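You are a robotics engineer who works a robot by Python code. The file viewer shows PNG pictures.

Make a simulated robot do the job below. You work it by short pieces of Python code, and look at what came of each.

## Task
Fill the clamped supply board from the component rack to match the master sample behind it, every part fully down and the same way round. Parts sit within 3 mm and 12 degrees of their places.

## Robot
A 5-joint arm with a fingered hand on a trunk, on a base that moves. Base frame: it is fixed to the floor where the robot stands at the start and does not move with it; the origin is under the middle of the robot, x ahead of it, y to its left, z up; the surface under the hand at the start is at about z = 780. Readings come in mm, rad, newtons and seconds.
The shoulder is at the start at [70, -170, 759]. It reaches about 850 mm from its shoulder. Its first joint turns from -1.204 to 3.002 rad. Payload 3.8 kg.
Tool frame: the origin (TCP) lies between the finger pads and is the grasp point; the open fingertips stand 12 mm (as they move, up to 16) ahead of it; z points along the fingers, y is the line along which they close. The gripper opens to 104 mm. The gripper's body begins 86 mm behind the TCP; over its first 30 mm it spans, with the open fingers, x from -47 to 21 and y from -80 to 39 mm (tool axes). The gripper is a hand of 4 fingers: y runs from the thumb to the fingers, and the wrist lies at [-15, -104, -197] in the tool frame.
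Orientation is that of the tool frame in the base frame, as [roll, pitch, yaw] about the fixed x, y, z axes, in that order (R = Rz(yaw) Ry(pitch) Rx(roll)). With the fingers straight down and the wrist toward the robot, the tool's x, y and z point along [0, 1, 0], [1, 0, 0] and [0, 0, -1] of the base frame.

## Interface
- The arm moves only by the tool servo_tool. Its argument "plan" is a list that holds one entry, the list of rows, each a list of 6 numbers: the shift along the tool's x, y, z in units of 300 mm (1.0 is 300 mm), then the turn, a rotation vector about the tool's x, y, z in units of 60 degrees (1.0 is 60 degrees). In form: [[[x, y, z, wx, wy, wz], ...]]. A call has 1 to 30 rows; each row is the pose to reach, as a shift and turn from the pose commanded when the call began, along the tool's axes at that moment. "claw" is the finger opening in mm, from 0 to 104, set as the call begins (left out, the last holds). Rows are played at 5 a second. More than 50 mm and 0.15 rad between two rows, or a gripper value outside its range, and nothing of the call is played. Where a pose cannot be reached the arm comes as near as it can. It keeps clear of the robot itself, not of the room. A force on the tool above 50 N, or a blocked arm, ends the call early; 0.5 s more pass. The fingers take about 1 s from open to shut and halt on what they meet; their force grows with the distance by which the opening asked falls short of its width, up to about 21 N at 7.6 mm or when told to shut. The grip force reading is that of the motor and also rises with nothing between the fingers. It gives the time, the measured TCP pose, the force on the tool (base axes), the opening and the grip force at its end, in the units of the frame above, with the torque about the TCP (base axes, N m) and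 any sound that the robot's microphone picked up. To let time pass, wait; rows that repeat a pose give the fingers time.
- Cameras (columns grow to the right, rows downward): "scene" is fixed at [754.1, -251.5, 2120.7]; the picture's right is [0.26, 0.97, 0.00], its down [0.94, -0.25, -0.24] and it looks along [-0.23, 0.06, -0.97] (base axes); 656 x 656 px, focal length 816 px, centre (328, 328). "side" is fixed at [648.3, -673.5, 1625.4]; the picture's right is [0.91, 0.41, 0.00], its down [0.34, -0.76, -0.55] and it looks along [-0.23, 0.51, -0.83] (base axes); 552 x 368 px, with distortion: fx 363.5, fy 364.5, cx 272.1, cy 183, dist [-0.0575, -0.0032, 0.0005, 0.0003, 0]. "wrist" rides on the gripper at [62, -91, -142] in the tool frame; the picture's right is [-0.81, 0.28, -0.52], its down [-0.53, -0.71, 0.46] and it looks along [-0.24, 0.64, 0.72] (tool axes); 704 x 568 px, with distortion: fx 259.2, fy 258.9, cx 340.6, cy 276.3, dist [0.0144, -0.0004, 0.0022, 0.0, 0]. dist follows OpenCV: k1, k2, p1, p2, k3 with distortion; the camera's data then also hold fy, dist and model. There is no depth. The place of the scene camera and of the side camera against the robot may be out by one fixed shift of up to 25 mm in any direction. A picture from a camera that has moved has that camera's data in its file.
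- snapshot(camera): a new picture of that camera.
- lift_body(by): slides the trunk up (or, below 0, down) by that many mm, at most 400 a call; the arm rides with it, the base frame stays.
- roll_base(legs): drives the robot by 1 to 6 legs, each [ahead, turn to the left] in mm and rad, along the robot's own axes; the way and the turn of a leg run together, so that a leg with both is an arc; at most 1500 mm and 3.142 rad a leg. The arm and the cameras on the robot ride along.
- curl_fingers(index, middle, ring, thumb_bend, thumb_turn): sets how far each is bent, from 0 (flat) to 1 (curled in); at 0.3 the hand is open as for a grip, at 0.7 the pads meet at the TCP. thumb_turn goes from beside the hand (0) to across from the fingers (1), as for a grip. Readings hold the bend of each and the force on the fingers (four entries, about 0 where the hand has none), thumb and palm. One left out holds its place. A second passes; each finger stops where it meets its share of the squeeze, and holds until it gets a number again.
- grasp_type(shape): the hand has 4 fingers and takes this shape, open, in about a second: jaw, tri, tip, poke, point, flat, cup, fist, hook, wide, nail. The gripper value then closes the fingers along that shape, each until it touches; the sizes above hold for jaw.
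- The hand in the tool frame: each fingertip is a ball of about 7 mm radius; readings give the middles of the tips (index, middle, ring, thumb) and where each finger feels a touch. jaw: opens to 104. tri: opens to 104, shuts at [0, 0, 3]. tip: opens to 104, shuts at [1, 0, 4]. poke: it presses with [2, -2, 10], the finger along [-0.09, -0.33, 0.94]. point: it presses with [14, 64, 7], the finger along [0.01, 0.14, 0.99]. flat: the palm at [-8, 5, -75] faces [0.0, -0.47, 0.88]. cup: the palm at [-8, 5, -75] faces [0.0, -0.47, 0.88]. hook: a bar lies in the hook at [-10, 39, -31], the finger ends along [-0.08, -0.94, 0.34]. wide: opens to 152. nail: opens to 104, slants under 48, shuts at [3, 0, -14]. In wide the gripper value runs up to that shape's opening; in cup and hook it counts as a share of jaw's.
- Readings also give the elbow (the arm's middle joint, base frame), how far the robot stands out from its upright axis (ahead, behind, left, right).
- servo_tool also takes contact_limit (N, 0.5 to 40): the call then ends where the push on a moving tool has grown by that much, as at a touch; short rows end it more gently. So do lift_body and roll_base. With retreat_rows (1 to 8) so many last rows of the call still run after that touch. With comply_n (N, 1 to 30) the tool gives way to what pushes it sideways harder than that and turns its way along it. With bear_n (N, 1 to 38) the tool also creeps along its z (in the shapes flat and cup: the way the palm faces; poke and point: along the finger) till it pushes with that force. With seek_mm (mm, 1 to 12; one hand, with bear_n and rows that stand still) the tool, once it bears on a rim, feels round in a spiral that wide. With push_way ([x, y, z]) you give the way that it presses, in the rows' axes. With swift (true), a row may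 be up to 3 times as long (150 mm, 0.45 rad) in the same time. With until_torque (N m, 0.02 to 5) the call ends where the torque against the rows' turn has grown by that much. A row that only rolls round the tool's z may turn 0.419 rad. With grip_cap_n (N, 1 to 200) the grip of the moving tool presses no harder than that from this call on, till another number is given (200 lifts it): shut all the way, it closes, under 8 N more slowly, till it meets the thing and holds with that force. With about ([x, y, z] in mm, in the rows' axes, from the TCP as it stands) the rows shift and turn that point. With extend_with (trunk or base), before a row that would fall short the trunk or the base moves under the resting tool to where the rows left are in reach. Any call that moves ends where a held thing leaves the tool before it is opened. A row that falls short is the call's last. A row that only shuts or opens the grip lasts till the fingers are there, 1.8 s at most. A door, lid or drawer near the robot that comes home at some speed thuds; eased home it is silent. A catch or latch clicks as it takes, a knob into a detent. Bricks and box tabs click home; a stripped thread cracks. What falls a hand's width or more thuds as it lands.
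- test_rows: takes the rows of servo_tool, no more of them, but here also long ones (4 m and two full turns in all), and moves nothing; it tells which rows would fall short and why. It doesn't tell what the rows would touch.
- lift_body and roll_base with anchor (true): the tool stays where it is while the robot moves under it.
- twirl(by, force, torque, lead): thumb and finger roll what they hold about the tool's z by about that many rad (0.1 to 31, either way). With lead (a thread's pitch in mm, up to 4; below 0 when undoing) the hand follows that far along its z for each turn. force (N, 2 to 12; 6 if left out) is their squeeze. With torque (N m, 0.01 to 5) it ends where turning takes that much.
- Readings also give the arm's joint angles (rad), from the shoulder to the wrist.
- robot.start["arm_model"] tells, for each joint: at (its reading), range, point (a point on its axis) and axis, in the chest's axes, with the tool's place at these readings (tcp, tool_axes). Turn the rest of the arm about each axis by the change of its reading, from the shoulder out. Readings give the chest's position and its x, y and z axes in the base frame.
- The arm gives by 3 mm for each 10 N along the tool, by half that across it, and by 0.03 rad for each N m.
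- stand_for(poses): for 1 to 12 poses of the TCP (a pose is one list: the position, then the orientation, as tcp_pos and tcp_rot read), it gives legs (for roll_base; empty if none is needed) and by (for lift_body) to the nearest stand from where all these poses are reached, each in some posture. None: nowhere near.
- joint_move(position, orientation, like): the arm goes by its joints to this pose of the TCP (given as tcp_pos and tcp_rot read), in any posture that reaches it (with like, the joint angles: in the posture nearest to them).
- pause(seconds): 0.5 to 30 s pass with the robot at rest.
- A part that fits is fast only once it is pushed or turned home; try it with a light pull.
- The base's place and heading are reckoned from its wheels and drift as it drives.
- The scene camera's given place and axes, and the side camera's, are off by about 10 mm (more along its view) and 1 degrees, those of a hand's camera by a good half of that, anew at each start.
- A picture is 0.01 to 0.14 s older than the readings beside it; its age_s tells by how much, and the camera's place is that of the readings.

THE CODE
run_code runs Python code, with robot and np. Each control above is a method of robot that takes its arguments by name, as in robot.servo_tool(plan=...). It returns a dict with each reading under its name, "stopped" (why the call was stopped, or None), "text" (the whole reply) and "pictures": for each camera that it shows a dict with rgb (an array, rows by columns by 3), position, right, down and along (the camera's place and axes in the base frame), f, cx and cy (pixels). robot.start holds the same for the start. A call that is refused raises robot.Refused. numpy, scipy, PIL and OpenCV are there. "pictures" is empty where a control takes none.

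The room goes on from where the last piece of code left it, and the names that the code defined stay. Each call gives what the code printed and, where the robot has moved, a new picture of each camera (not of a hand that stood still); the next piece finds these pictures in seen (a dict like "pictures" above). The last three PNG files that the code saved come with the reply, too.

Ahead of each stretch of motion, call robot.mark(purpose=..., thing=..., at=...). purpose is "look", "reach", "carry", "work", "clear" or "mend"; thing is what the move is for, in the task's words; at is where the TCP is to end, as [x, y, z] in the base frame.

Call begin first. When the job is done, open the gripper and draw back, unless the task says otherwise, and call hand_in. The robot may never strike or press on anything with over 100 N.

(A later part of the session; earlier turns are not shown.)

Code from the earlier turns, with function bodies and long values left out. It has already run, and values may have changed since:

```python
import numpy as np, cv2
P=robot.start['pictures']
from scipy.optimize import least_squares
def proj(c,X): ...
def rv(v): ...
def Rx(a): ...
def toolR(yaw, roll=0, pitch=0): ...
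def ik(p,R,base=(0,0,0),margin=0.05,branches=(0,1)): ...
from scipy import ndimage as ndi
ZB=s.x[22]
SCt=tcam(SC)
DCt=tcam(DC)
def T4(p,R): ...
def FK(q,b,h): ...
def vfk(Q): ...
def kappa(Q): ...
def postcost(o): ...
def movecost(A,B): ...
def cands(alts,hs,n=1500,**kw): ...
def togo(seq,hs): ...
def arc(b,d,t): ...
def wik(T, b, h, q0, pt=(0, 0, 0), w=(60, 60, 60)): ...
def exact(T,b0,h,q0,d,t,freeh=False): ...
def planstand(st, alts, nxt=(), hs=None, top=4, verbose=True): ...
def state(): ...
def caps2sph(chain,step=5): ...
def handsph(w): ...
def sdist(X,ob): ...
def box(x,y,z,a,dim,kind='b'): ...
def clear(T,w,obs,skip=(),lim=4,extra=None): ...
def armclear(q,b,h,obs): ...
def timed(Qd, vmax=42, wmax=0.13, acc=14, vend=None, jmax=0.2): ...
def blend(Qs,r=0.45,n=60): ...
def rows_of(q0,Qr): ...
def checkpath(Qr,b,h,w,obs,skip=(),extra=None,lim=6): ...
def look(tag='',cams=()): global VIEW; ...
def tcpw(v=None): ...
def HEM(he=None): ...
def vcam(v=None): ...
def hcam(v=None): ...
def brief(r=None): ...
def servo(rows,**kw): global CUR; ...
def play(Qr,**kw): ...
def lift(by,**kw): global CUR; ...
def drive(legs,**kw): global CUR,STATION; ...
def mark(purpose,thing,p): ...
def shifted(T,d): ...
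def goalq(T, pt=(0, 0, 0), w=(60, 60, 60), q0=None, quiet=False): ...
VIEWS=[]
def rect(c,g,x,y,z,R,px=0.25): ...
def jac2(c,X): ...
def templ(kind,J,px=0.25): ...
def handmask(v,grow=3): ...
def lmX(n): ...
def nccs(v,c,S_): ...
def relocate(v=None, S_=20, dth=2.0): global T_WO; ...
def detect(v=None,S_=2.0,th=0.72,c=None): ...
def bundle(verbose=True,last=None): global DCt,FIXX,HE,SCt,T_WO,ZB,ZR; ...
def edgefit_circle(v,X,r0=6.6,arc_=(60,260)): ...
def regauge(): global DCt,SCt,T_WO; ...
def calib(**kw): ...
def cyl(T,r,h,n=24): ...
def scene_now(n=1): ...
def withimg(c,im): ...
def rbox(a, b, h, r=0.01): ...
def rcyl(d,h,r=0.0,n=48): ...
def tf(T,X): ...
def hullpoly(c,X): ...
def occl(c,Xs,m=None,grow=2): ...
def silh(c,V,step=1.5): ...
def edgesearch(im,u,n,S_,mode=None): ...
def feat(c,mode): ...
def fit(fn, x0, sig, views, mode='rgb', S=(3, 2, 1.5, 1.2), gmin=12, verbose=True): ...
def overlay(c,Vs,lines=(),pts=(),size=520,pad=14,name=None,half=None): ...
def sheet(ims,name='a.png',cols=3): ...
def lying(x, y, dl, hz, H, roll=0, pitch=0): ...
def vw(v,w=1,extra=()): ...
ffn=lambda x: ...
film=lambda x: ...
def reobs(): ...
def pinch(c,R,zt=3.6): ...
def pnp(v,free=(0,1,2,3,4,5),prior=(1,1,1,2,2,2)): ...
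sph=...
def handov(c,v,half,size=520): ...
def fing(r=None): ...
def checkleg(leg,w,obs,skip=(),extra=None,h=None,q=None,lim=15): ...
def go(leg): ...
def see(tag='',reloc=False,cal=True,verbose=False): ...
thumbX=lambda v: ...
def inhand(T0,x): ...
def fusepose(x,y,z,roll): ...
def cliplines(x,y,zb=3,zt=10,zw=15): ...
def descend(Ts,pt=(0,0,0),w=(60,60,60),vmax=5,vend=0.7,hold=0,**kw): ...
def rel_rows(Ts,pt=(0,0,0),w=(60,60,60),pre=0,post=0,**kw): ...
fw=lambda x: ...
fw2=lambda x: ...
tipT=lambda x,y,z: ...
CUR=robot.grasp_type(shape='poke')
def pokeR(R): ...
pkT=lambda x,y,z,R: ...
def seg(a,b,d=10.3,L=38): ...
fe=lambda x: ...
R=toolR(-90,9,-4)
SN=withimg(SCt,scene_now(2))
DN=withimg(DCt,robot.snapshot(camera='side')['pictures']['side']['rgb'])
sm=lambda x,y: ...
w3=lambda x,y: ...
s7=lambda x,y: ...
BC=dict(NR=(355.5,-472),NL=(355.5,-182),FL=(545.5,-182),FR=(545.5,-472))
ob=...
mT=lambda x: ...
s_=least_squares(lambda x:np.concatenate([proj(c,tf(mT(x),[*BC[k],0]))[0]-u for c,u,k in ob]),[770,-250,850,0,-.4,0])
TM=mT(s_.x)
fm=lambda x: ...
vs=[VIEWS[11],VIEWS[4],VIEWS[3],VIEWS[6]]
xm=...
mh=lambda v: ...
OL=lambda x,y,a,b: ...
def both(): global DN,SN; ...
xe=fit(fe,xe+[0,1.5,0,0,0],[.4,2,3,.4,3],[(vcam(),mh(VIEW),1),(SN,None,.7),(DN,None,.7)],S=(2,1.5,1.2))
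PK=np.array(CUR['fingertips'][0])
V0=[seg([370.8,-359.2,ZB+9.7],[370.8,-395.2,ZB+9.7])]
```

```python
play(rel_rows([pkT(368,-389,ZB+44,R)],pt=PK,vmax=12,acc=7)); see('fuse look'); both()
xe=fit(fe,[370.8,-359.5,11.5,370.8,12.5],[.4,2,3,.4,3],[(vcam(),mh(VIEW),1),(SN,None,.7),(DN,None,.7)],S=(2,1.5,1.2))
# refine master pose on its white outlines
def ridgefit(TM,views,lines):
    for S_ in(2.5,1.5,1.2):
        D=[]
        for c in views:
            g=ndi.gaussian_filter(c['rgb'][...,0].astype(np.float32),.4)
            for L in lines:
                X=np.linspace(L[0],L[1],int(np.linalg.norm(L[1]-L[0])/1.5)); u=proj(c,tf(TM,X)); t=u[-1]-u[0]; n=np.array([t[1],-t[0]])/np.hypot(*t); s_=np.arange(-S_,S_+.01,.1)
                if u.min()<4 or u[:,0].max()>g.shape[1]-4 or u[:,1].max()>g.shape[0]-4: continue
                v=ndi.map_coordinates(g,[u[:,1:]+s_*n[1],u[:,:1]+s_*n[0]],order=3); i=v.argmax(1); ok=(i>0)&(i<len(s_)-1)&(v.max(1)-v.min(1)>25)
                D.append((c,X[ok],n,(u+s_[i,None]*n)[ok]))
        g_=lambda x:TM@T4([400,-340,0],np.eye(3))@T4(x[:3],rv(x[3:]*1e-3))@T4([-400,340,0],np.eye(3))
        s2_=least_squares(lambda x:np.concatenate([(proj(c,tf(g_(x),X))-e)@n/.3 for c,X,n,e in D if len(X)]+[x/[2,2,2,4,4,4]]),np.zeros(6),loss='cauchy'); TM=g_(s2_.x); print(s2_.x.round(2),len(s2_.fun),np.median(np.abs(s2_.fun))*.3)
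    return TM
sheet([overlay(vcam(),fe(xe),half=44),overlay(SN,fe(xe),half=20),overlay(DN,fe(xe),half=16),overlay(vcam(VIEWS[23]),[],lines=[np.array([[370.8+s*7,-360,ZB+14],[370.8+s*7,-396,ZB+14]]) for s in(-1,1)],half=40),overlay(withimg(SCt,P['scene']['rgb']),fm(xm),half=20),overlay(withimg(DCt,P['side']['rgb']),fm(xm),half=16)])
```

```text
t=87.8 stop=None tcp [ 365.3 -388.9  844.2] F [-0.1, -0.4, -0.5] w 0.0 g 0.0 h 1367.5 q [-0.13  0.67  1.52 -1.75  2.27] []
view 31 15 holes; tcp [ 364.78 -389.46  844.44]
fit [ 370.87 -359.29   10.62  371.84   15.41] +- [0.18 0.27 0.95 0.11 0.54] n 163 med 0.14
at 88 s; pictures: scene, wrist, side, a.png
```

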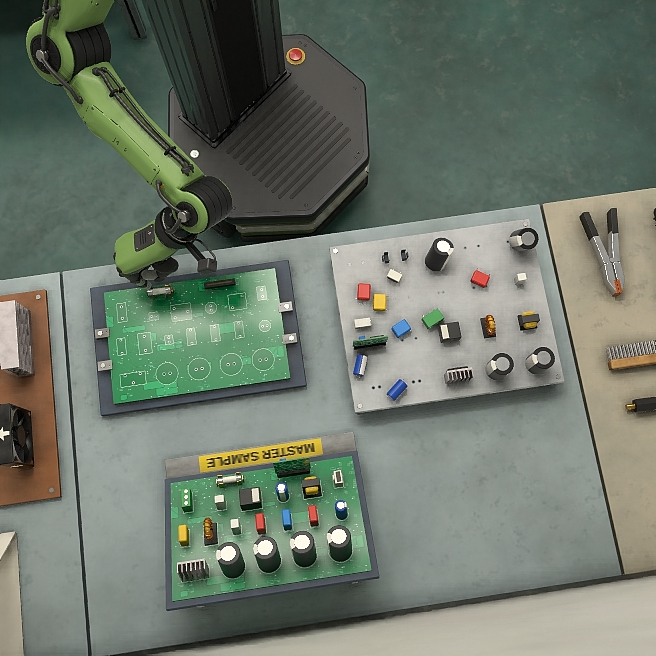

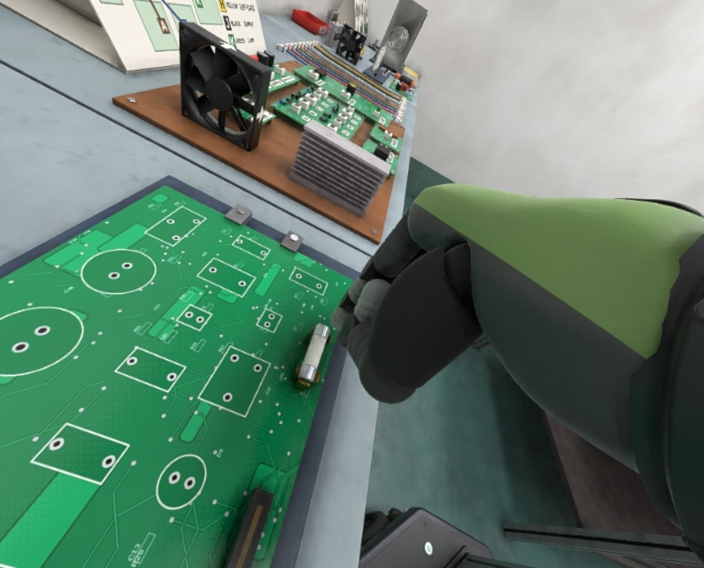

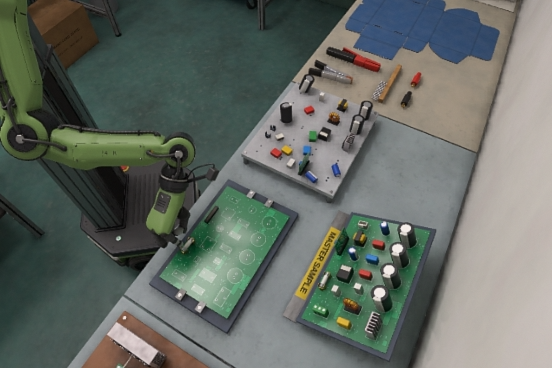

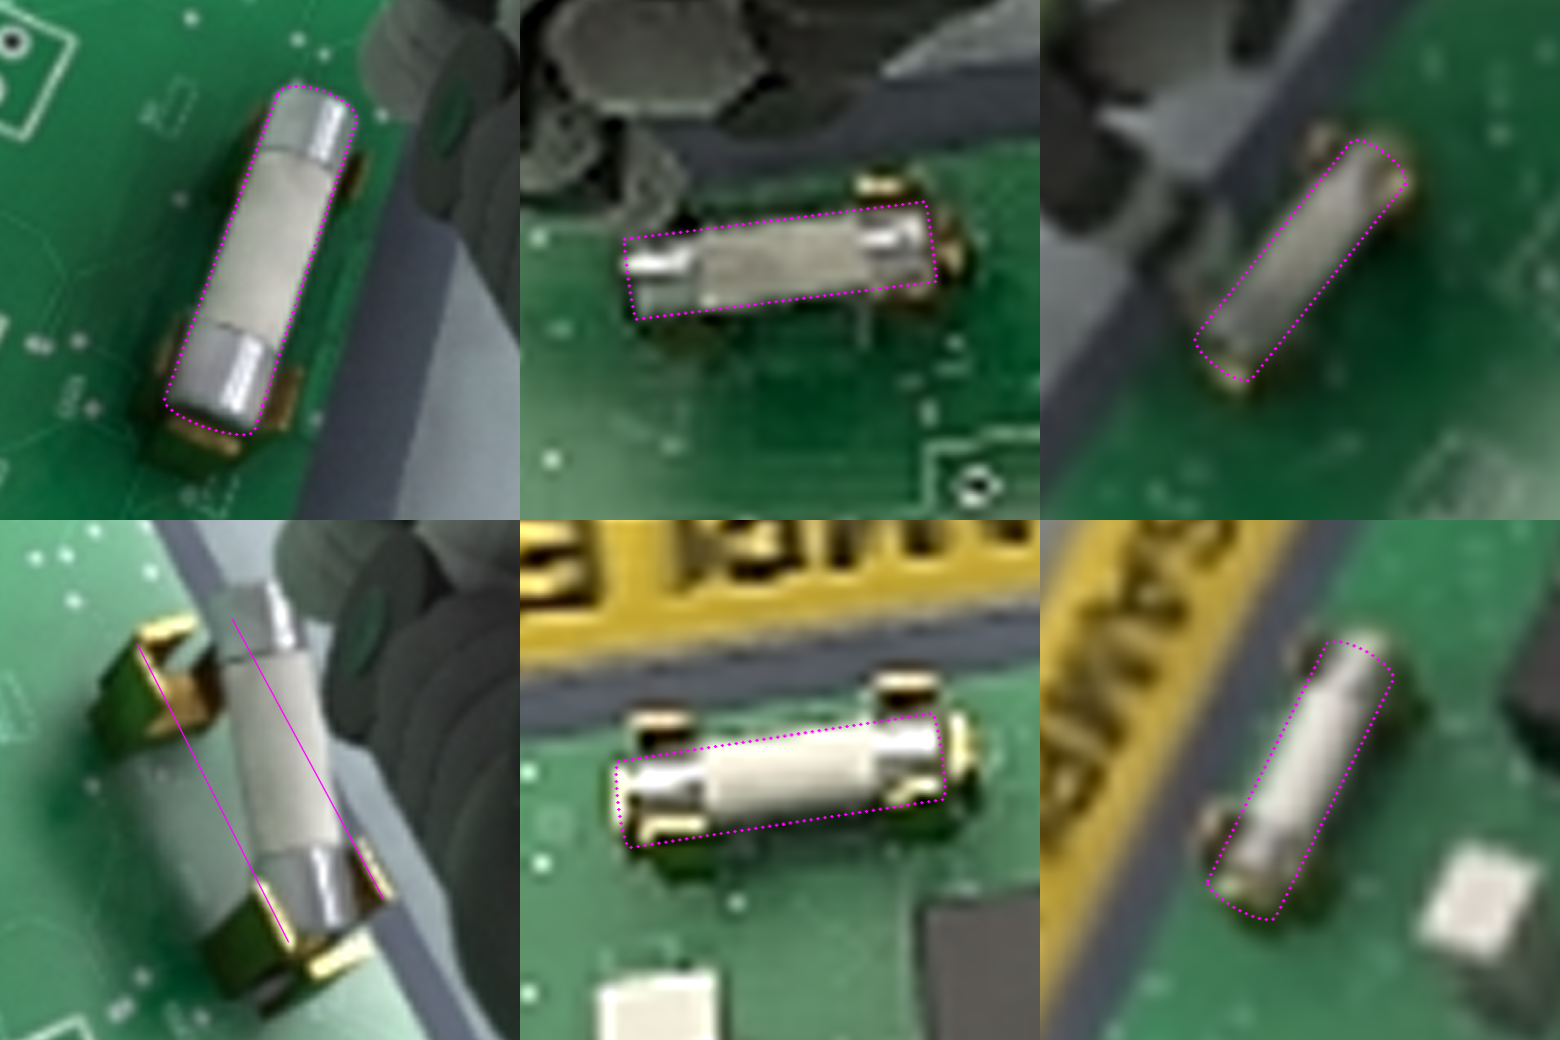

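```python
def zoom(c,X,half,size=520,lines=(),pts=()):
    return overlay(c,[],lines=[np.array([X,X])]+list(lines),pts=pts,half=half,size=size) if not lines else overlay(c,[],lines=lines,pts=pts,half=half,size=size)
tab=lambda y0,y1,z:[np.array([[366.8,y0,ZB+z],[374.8,y0,ZB+z],[374.8,y1,ZB+z],[366.8,y1,ZB+z],[366.8,y0,ZB+z]])]
S0=withimg(SCt,P['scene']['rgb'])
ims=[overlay(vcam(VIEWS[i]),[],lines=tab(-397.7,-399.7,10),half=14,size=390) for i in(23,12,11)]+[overlay(S0,[],lines=tab(-397.7,-399.7,10),half=7,size=390)]
ims+=[overlay(vcam(VIEWS[i]),[],lines=tab(-358.7,-356.7,10),half=14,size=390) for i in(23,12,31)]+[overlay(S0,[],lines=tab(-358.7,-356.7,10),half=7,size=390)]
sheet(ims,cols=4)
```

```text
at 88 s; pictures: a.png
```

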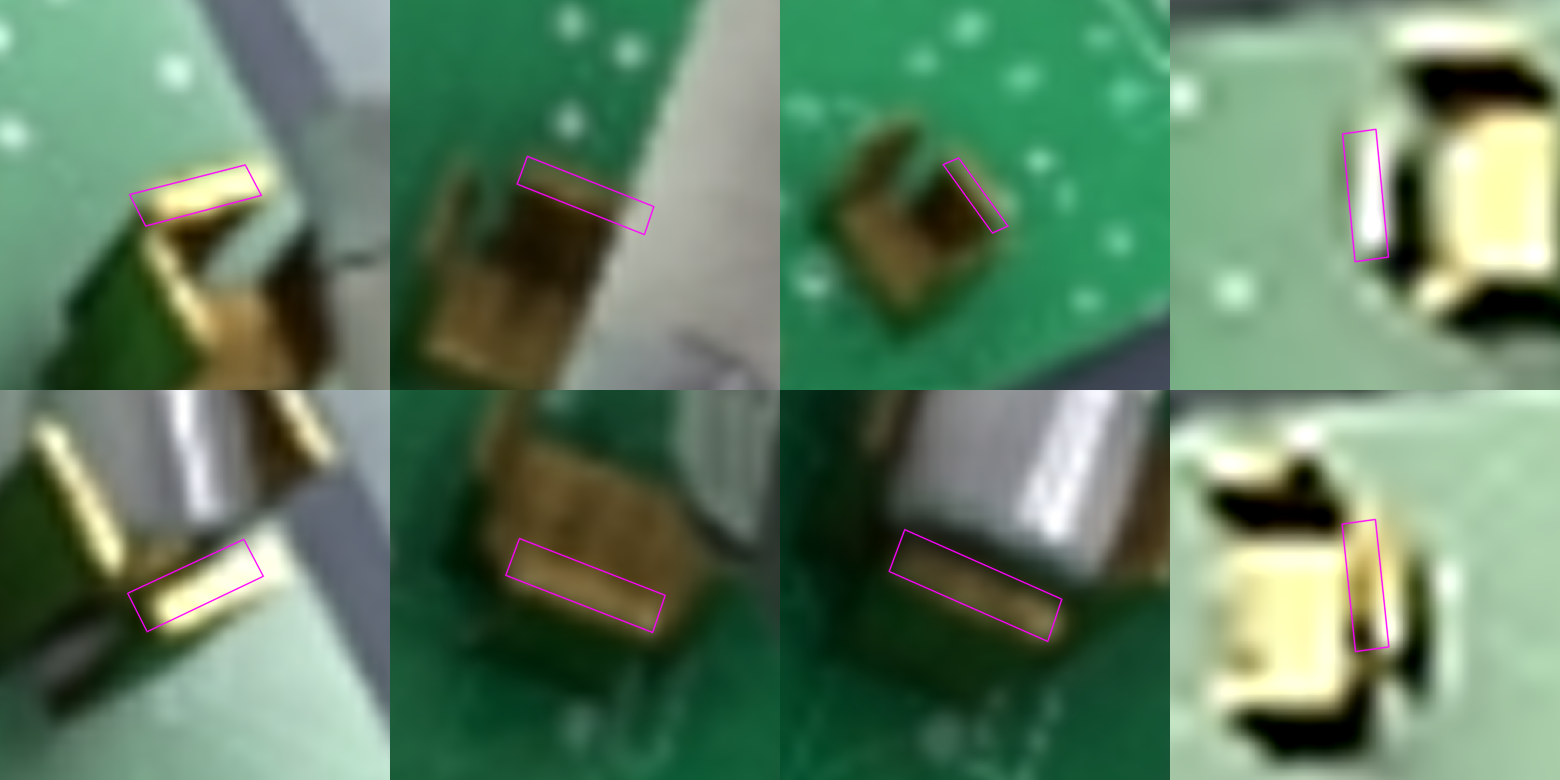

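```python
PK=np.array([2.3,1.5,3.7])
play(rel_rows([pkT(371.5,-409,ZB+36,R),pkT(371.5,-409,ZB+19.5,R)],pt=PK,vmax=14,acc=7,vend=3)); see('behind fuse'); print(tf(tcpw(),CUR['fingertips'][0])-[0,0,ZB],CUR['fingertips'][0])
PK=np.array([2.3,1.0,3.3])
descend([pkT(371.5,-404,ZB+19.3,R),pkT(371.3,-396.5,ZB+19.3,R)],pt=PK,vmax=1.3,vend=.6,hold=2,contact_limit=9); see('slid3'); print(tf(tcpw(),CUR['fingertips'][0])-[0,0,ZB],tf(tcpw(),CUR['touch'][0])-[0,0,ZB]); both()
xe=fit(fe,xe+[0,.8,0,0,0],[.4,2,3,.4,3],[(vcam(),mh(VIEW),1),(SN,None,.7),(DN,None,.7)],S=(2,1.5,1.2))
sheet([overlay(vcam(),fe(xe),half=44),overlay(SN,fe(xe),half=20),overlay(DN,fe(xe),half=16)])
```

```text
t=89.4 stop=None tcp [ 367.2 -407.5  824.7] F [1.0, -0.3, -0.7] w 0.0 g 0.1 h 1367.5 q [-0.14  0.67  1.43 -1.65  2.28] []
view 32 13 holes; tcp [ 367.42 -407.49  824.56]
[[ 370.062 -408.939   21.118]] [2.2, 1.2, 2.9]
goal err [ 0.  0. -0.] deg [-0.3 -0.1  0. ] q [-0.12  0.65  1.43 -1.66  2.27]
t=92.5 stop=None tcp [ 369.4 -397.2  823.1] F [-1.3, -5.2, 0.9] w 0.0 g 0.2 h 1366.9 q [-0.11  0.65  1.42 -1.66  2.26] []
  ff [5.7, 0.0, 0.0, 0.0, 0.0, 0.0] tips [2.4, 1.8, 3.4] [6.0, -2.4, -41.3] touch [[1.8, -2.9, 4.5], None, None, None] meanF [-0.47, -4.1, 1.0]
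view 33 13 holes; tcp [ 368.8  -396.99  822.72]
[[ 371.672 -399.054   18.853]] [[ 371.311 -394.452   17.32 ]]
fit [ 370.61 -359.08    9.39  371.49   16.55] +- [0.24 0.34 0.94 0.28 1.2 ] n 140 med 0.11
at 92 s; pictures: scene, wrist, side, a.png
```

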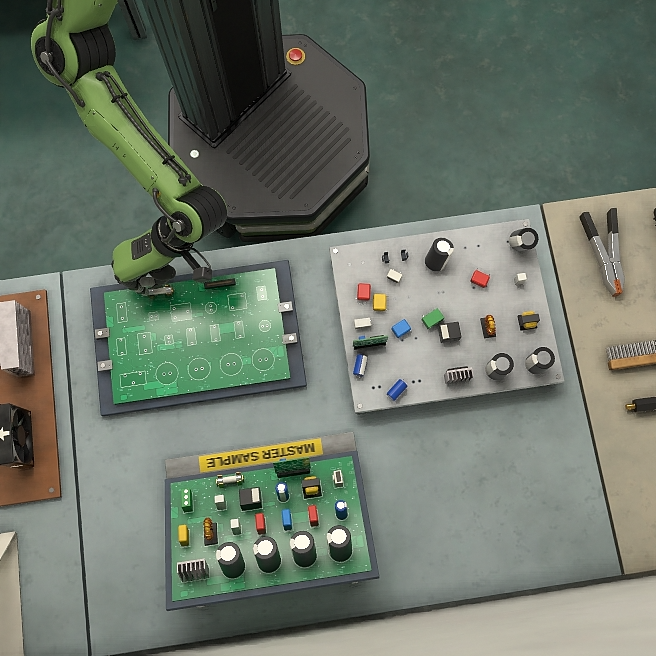

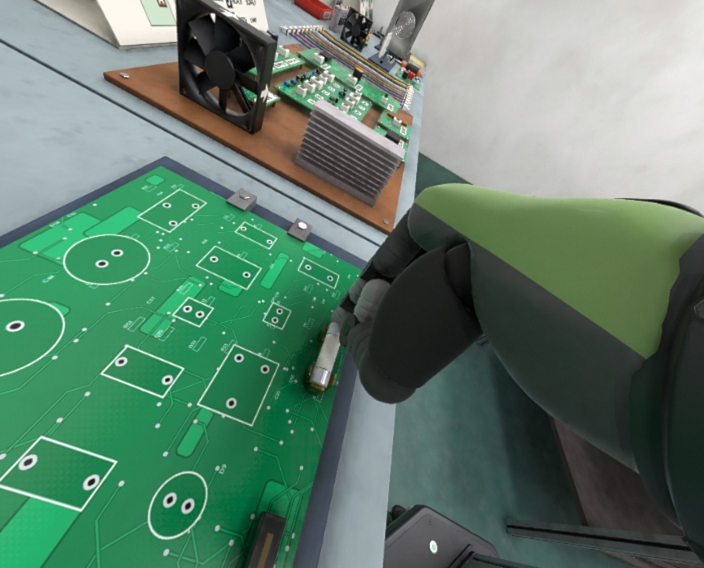

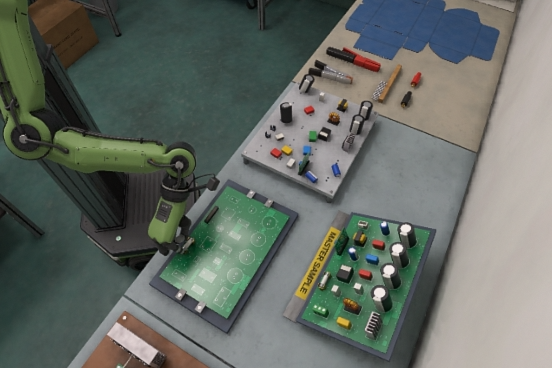

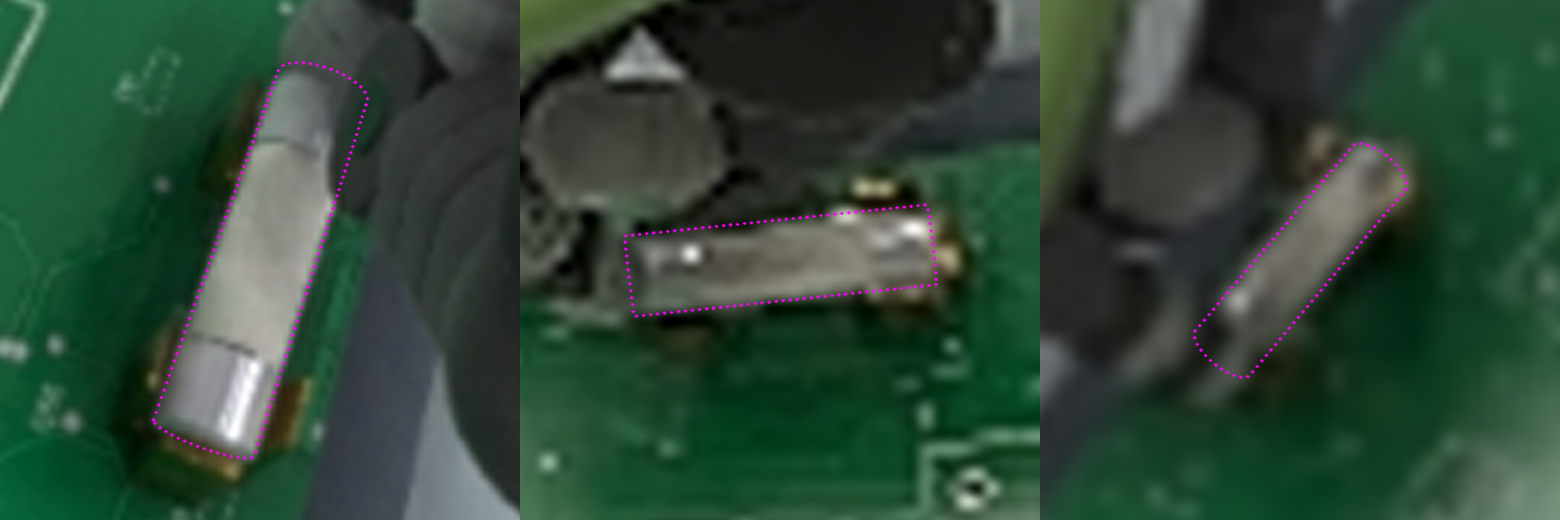

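```python
PK=np.array([2.3,1.0,3.3])
play(rel_rows([pkT(371.3,-406,ZB+21,R),pkT(371.3,-404,ZB+35,R),pkT(371,-391,ZB+35,R)],pt=PK,vmax=12,acc=7,vend=4)); see('over far end'); PK=np.array(CUR['fingertips'][0]); print(tf(tcpw(),PK)-[0,0,ZB]); both()
xe=fit(fe,[370.8,-358.6,10,370.8,14],[.4,2,3,.4,4],[(vcam(),mh(VIEW),1),(SN,None,.7),(DN,None,.7)],S=(2,1.5,1.2))
ims=[overlay(vcam(),fe(xe),half=44),overlay(SN,fe(xe),half=20),overlay(DN,fe(xe),half=16)]
descend([pkT(370.9,-391,ZB+31,R),pkT(370.9,-391,ZB+10,R)],pt=PK,vmax=1.6,vend=1,hold=1,contact_limit=30); see('pressed'); print(tf(tcpw(),CUR['fingertips'][0])-[0,0,ZB],tf(tcpw(),CUR['touch'][0])-[0,0,ZB] if CUR.get('touch') else None)
both(); sheet(ims+[overlay(vcam(),V0,half=44),overlay(SN,V0,half=20),overlay(DN,V0,half=16)])
```

```text
t=94.0 stop=None tcp [ 367.9 -389.7  840.4] F [-0.5, -5.2, 4.1] w 0.0 g 0.2 h 1366.9 q [-0.12  0.66  1.5  -1.72  2.27] []
view 34 14 holes; tcp [ 368.08 -389.51  840.29]
[[ 370.997 -391.575   36.459]]
fit [ 370.71 -359.9    12.2   370.02    8.96] +- [0.2  0.28 0.82 0.18 0.63] n 99 med 0.35
goal err [-0. -0.  0.] deg [ 1.   0.3 -0.1] q [-0.1   0.63  1.4  -1.64  2.26]
t=98.0 stop=None tcp [ 368.1 -396.6  818.5] F [-2.2, -22.5, 17.8] w 0.0 g 0.1 h 1367.4 q [-0.1   0.64  1.4  -1.66  2.26] []
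  ff [33.8, 0.0, 0.0, 0.0, 0.0, 0.0] tips [2.4, 1.8, 3.4] [6.0, -2.4, -41.3] touch [[2.3, 0.0, 5.2], None, None, None] meanF None
view 35 14 holes; tcp [ 367.97 -396.05  818.49]
[[ 370.808 -398.112   14.569]] [[ 371.025 -396.438   12.662]]
at 98 s; pictures: scene, wrist, side, a.png
```

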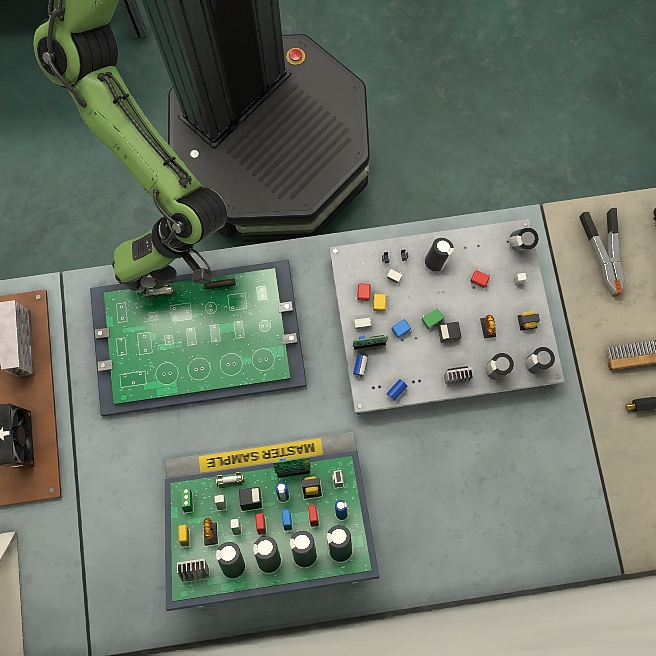

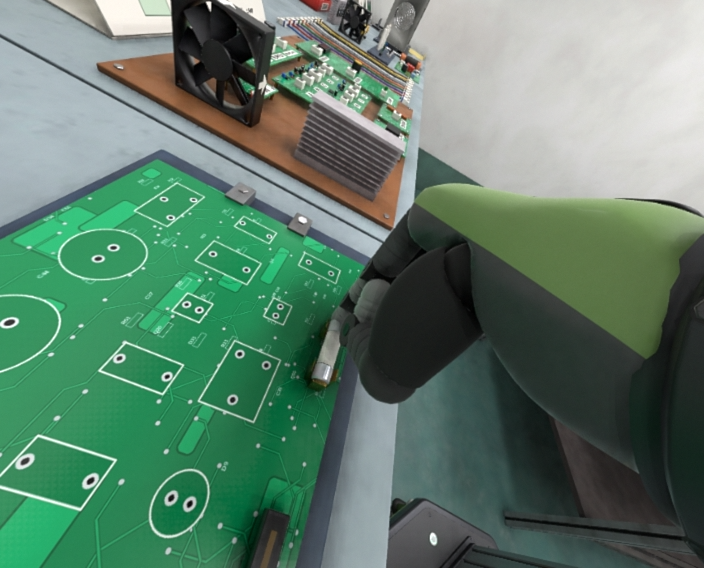

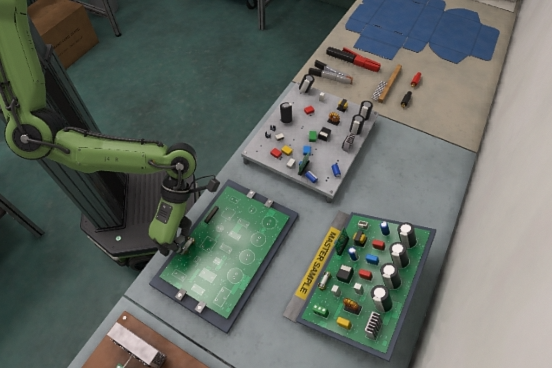

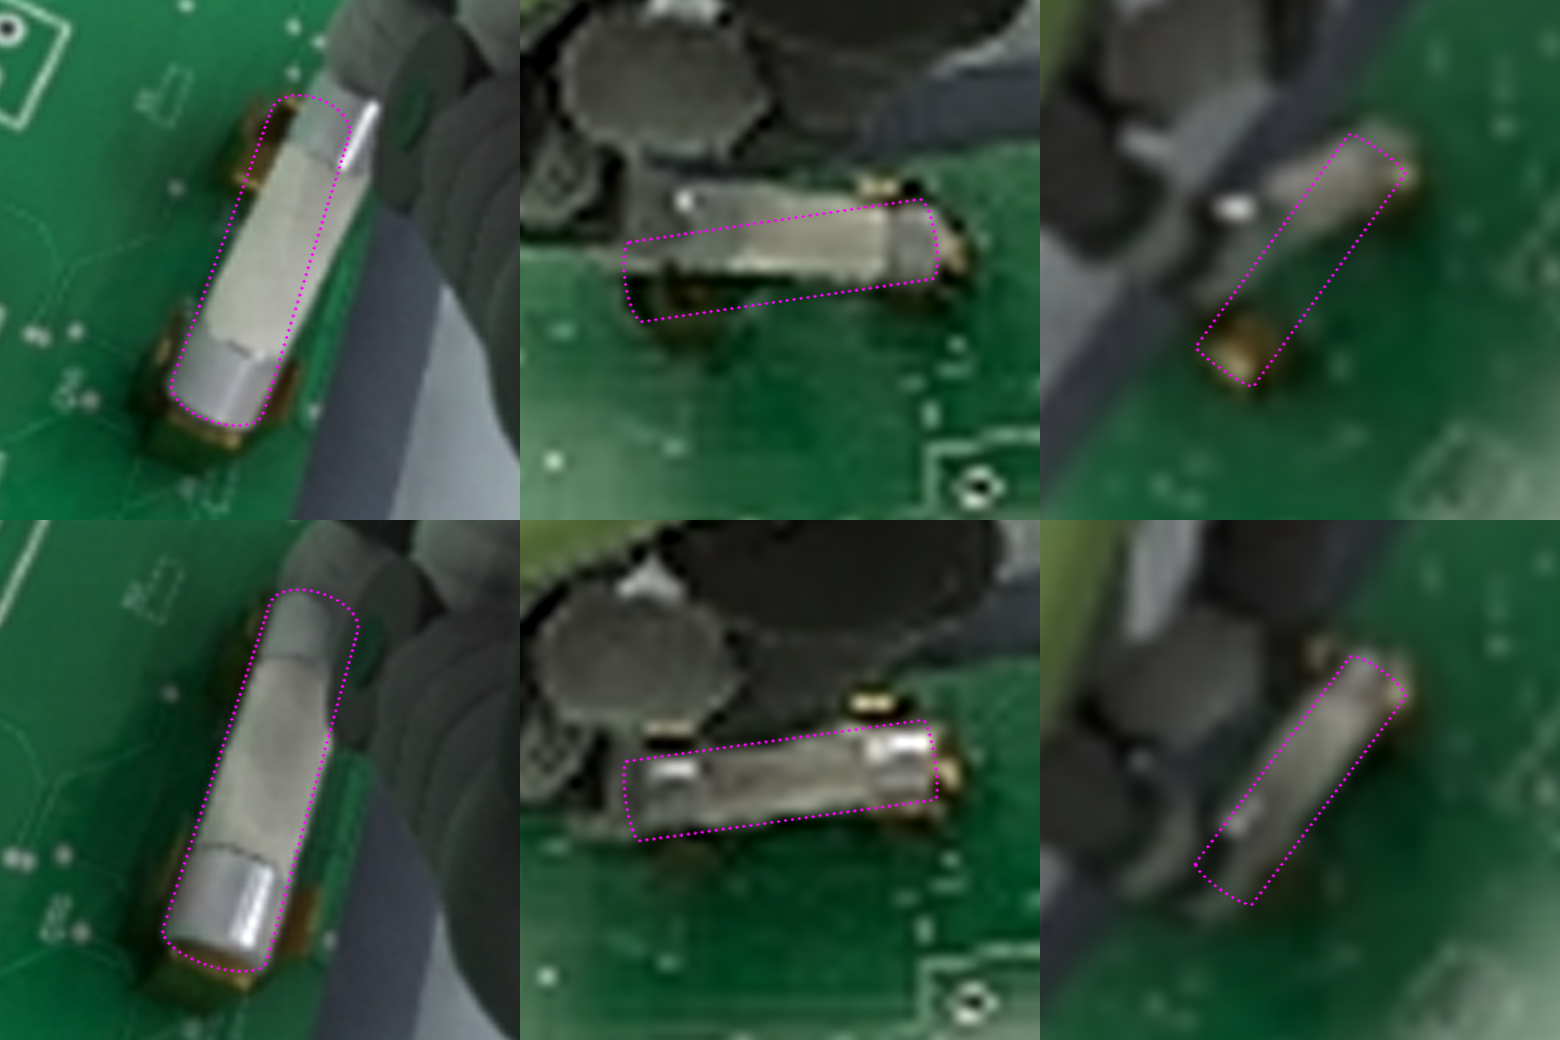

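```python
T=tcpw(); st=state(); qs=[st[4:]]
for d in ([0,-7,4.6],[0,-18,7],[-3,-19,32]): qs.append(goalq(shifted(T,d),q0=qs[-1],quiet=True))
Qr=np.r_[timed(blend(qs[:3],r=.2),vmax=6,acc=5),timed(blend(qs[2:]),vmax=12,acc=7)]
play(Qr); fing(); see('fuse look'); both()
xe=fit(fe,[370.8,-358.6,10,370.8,11],[.4,2,3,.4,4],[(vcam(),mh(VIEW),1),(SN,None,.7),(DN,None,.7)],S=(2,1.5,1.2))
sheet([overlay(vcam(),fe(xe),half=44),overlay(SN,fe(xe),half=20),overlay(DN,fe(xe),half=16)])
```

```text
t=100.3 stop=None tcp [ 365.2 -406.5  843. ] F [0.0, 0.1, -0.1] w 0.0 g 0.0 h 1367.1 q [-0.15  0.69  1.5  -1.73  2.28] []
  ff [0.0, 0.1, 0.1, 0.0, 0.1, 0.1] tips [3.1, -4.7, 0.8] [6.0, -4.1, -40.7] touch None meanF None
view 36 12 holes; tcp [ 365.91 -406.91  844.23]
fit [ 370.78 -358.22   10.65  370.91   14.76] +- [0.17 0.23 0.85 0.12 0.53] n 171 med 0.13
at 100 s; pictures: scene, wrist, side, a.png
```

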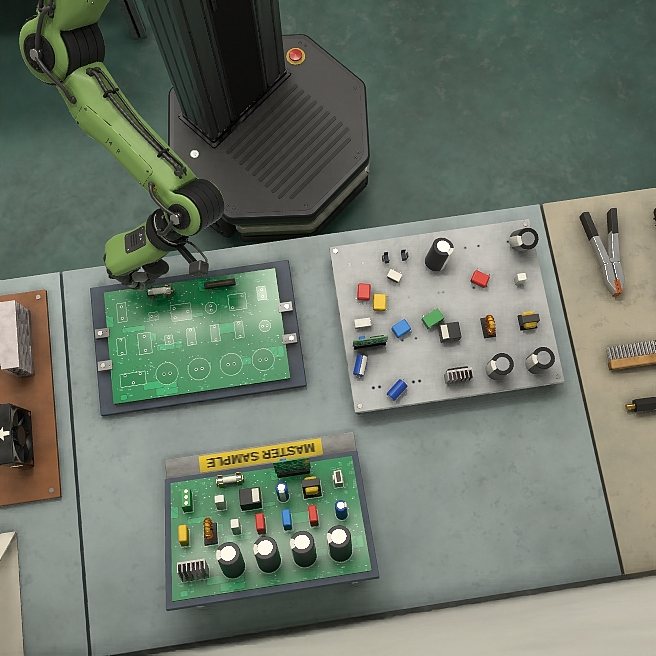

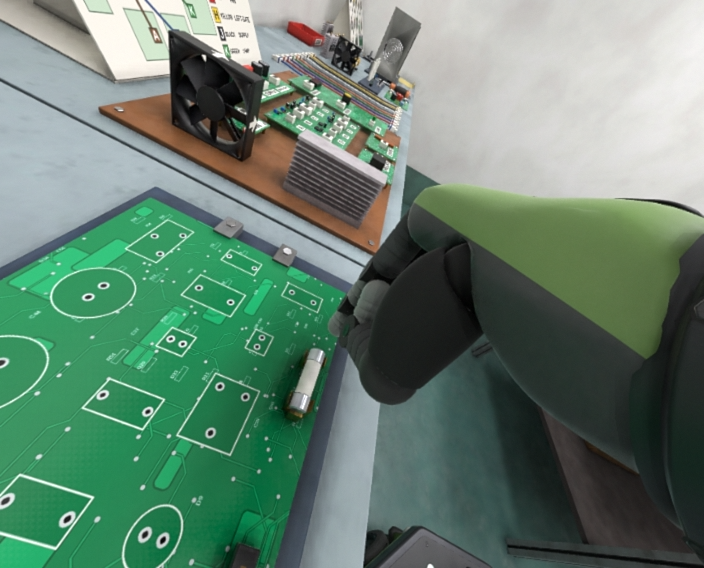

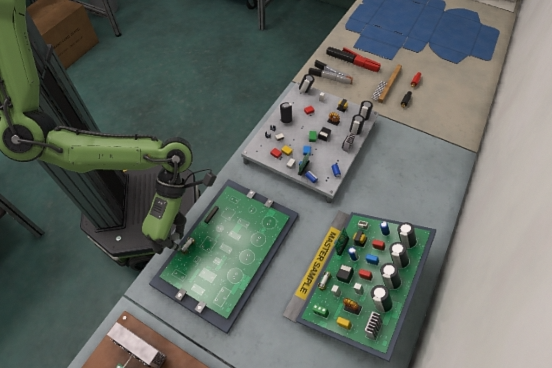

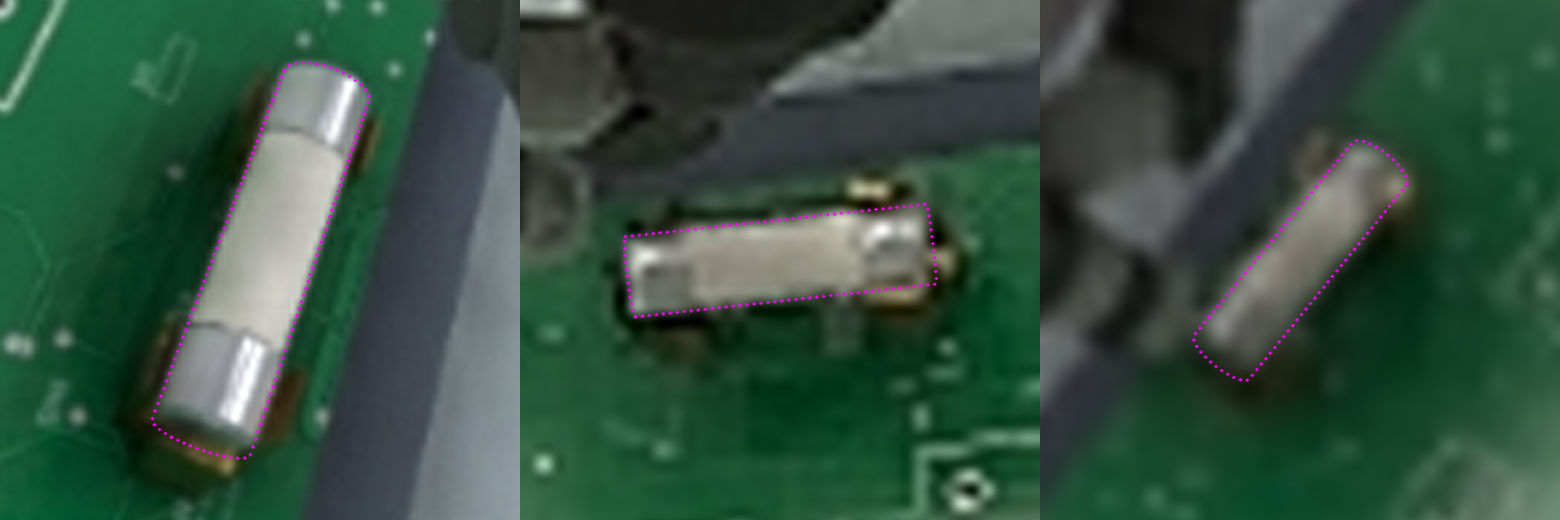

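```python
st=state()
for yaw in(-80,-90,-100):
    R=pokeR(toolR(yaw)); T=pkT(370.8,-378,ZB+22,R); print(yaw,[(round(h),q.round(2)) for h,q in ik(T[:3,3],R,st[:3],margin=0.0)],wik(T,st[:3],st[3],st[4:],pt=PK)[2].round(1))
for roll in(-10,0,10):
  for pitch in(-8,-12,-16):
    R=toolR(-90,roll,pitch); T=pkT(370.8,-378,ZB+22,R); print(roll,pitch,[(round(h),q.round(2)) for h,q in ik(T[:3,3],R,st[:3],margin=0.0)],wik(T,st[:3],st[3],st[4:],pt=PK)[2].round(1))
print(CUR['bend'],CUR['fingertips'])
```

```text
-80 [] [15.2  4.9 -1. ]
-90 [] [14.9  2.5 -1.6]
-100 [] [13.7  0.3 -2.2]
-10 -8 [(1321, array([ 0.11,  0.64,  1.33, -1.99,  1.92]))] [ 2.7 -0.1 -0.4]
-10 -12 [] [ 6.7 -0.2 -1.1]
-10 -16 [] [10.6 -0.3 -1.7]
0 -8 [(1317, array([-0.  ,  0.66,  1.49, -1.95,  2.09]))] [ 3.2  0.4 -0.4]
0 -12 [] [ 7.1  0.8 -0.9]
0 -16 [] [11.   1.2 -1.4]
10 -8 [(1291, array([-0.11,  0.71,  1.67, -1.95,  2.26]))] [ 5.1  1.5 -0.4]
10 -12 [] [ 8.7  2.3 -0.7]
10 -16 [] [12.4  2.9 -1.2]
[0.73, 0.93, 0.95, 1.0, 1.0] [[3.1, -4.7, 0.8], [-9.3, -4.2, -47.1], [-24.6, -7.1, -55.2], [6.0, -4.1, -40.7]]
at 100 s; pictures: none, as the robot has not moved
```

```python
R=toolR(-90,7,-4); PK=np.array(CUR['fingertips'][0])
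play(rel_rows([pkT(370.8,-389,ZB+33,R)],pt=PK,vmax=12,acc=7,vend=4)); see('over far end'); PK=np.array(CUR['fingertips'][0]); print(tf(tcpw(),PK)-[0,0,ZB])
def tz():
    t=CUR.get('touch') or [None]; print('ball',(tf(tcpw(),CUR['fingertips'][0])-[0,0,ZB]).round(1),'touch',(tf(tcpw(),t[0])-[0,0,ZB]).round(1) if t[0] else None)
descend([pkT(370.8,-389,ZB+28,R),pkT(370.8,-386,ZB+6,R)],pt=PK,vmax=1.6,vend=1,hold=1,contact_limit=32); see('pressed'); tz()
both(); V0=[seg([370.8,-358.8,ZB+8.2],[370.8,-394.8,ZB+8.2])]; sheet([overlay(vcam(),V0,half=44),overlay(SN,V0,half=20),overlay(DN,V0,half=16)])
```

```text
t=101.3 stop=None tcp [ 366.4 -395.2  834.1] F [-1.0, 0.1, 0.4] w 0.0 g 0.0 h 1367.1 q [-0.11  0.66  1.46 -1.72  2.24] []
view 37 14 holes; tcp [ 367.68 -394.1   834.83]
[[ 370.068 -395.685   32.013]]
goal err [-0. -0.  0.] deg [ 1.1  0.3 -0.1] q [-0.07  0.62  1.36 -1.65  2.22]
t=105.8 stop=stopped in row 20: the force on the tool changed by as much as was asked; the commanded pose now lies on the row's line, as far along as the tool got tcp [ 371.4 -385.9  825.2] F [0.1, -2.0, 4.4] w 0.0 g 0.1 h 1365.7 q [-0.08  0.64  1.4  -1.69  2.24] [('heard', 'snap'), ('stopped in row 20', "the force on the tool changed by as much as was asked; the commanded pose now lies on the row's line, as far along as the tool got")]
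  ff [4.7, 0.0, 0.1, 0.1, 0.0, 0.1] tips [2.4, -1.0, 3.2] [5.9, -2.8, -41.0] touch [[-0.3, 0.3, 9.5], None, None, None] meanF None
view 38 14 holes; tcp [ 371.07 -386.01  824.79]
ball [[ 373.9 -385.3   20.9]] touch [[ 372.1 -387.    14.4]]
at 106 s; pictures: scene, wrist, side, a.png
```

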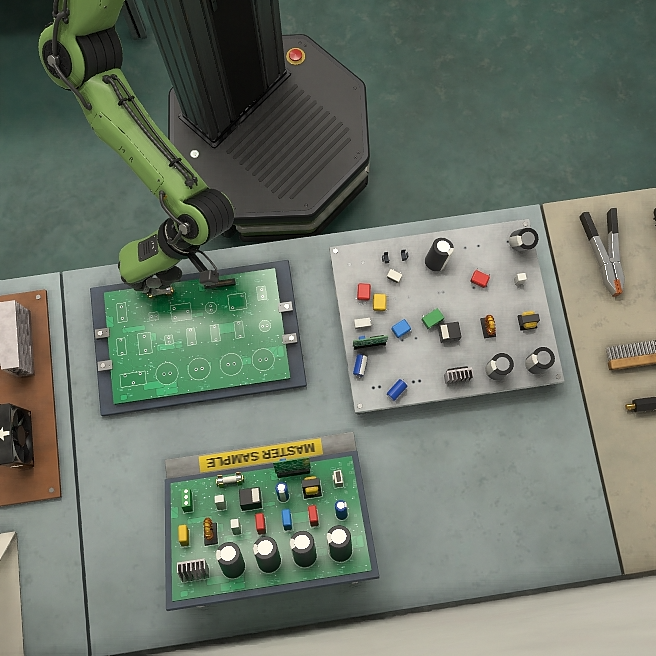

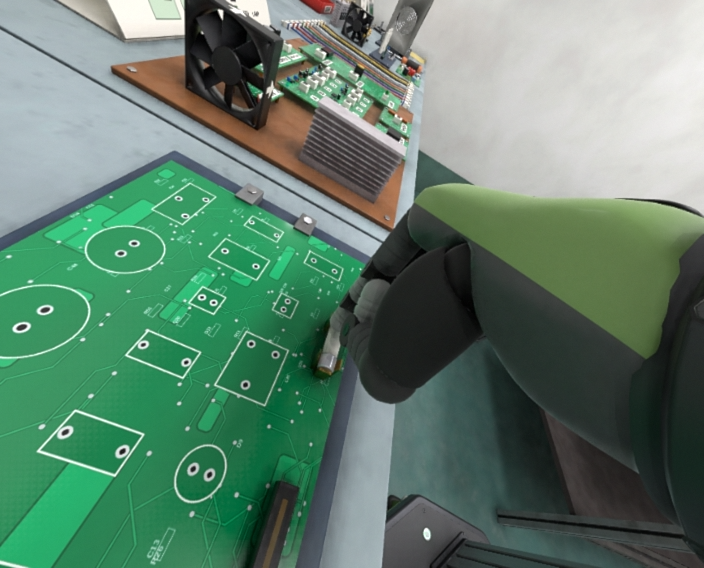

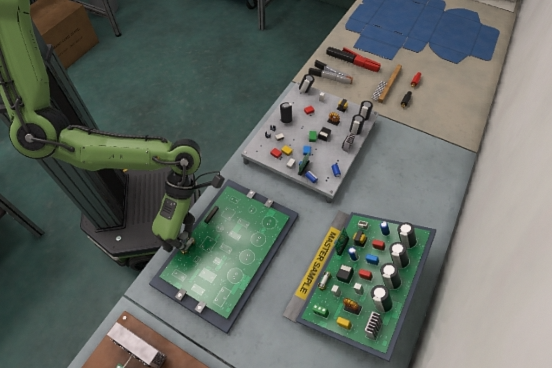

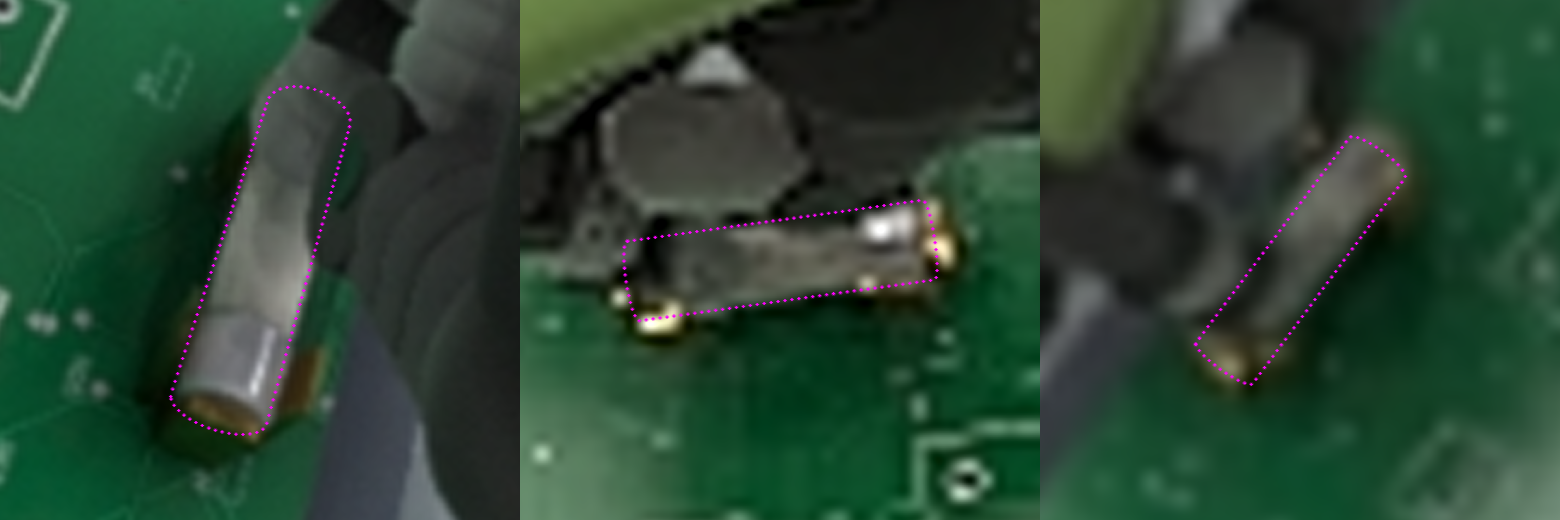

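```python
mark('clear','fuse',tcpw()[:3,3]+[0,0,40])
T=tcpw(); play(rel_rows([shifted(T,[0,0,10]),shifted(T,[-8,0,45])],vmax=18,acc=8)); see('fuse done'); both()
xe=fit(fe,[370.8,-358.6,9.5,370.8,9.5],[.4,2,3,.4,3],[(vcam(),mh(VIEW),1),(SN,None,.7),(DN,None,.7)],S=(1.5,1.2))
sheet([overlay(vcam(),fe(xe),half=40),overlay(SN,fe(xe),half=20),overlay(DN,fe(xe),half=16)])
```

```text
t=107.3 stop=None tcp [ 363.5 -386.3  868.3] F [0.1, 0.1, 0.2] w 0.0 g 0.1 h 1365.8 q [-0.12  0.68  1.58 -1.85  2.25] []
view 39 14 holes; tcp [ 363.49 -385.89  867.46]
fit [ 371.06 -358.13   11.19  370.67    8.22] +- [0.16 0.28 0.81 0.11 0.51] n 154 med 0.14
at 107 s; pictures: scene, wrist, side, a.png
```

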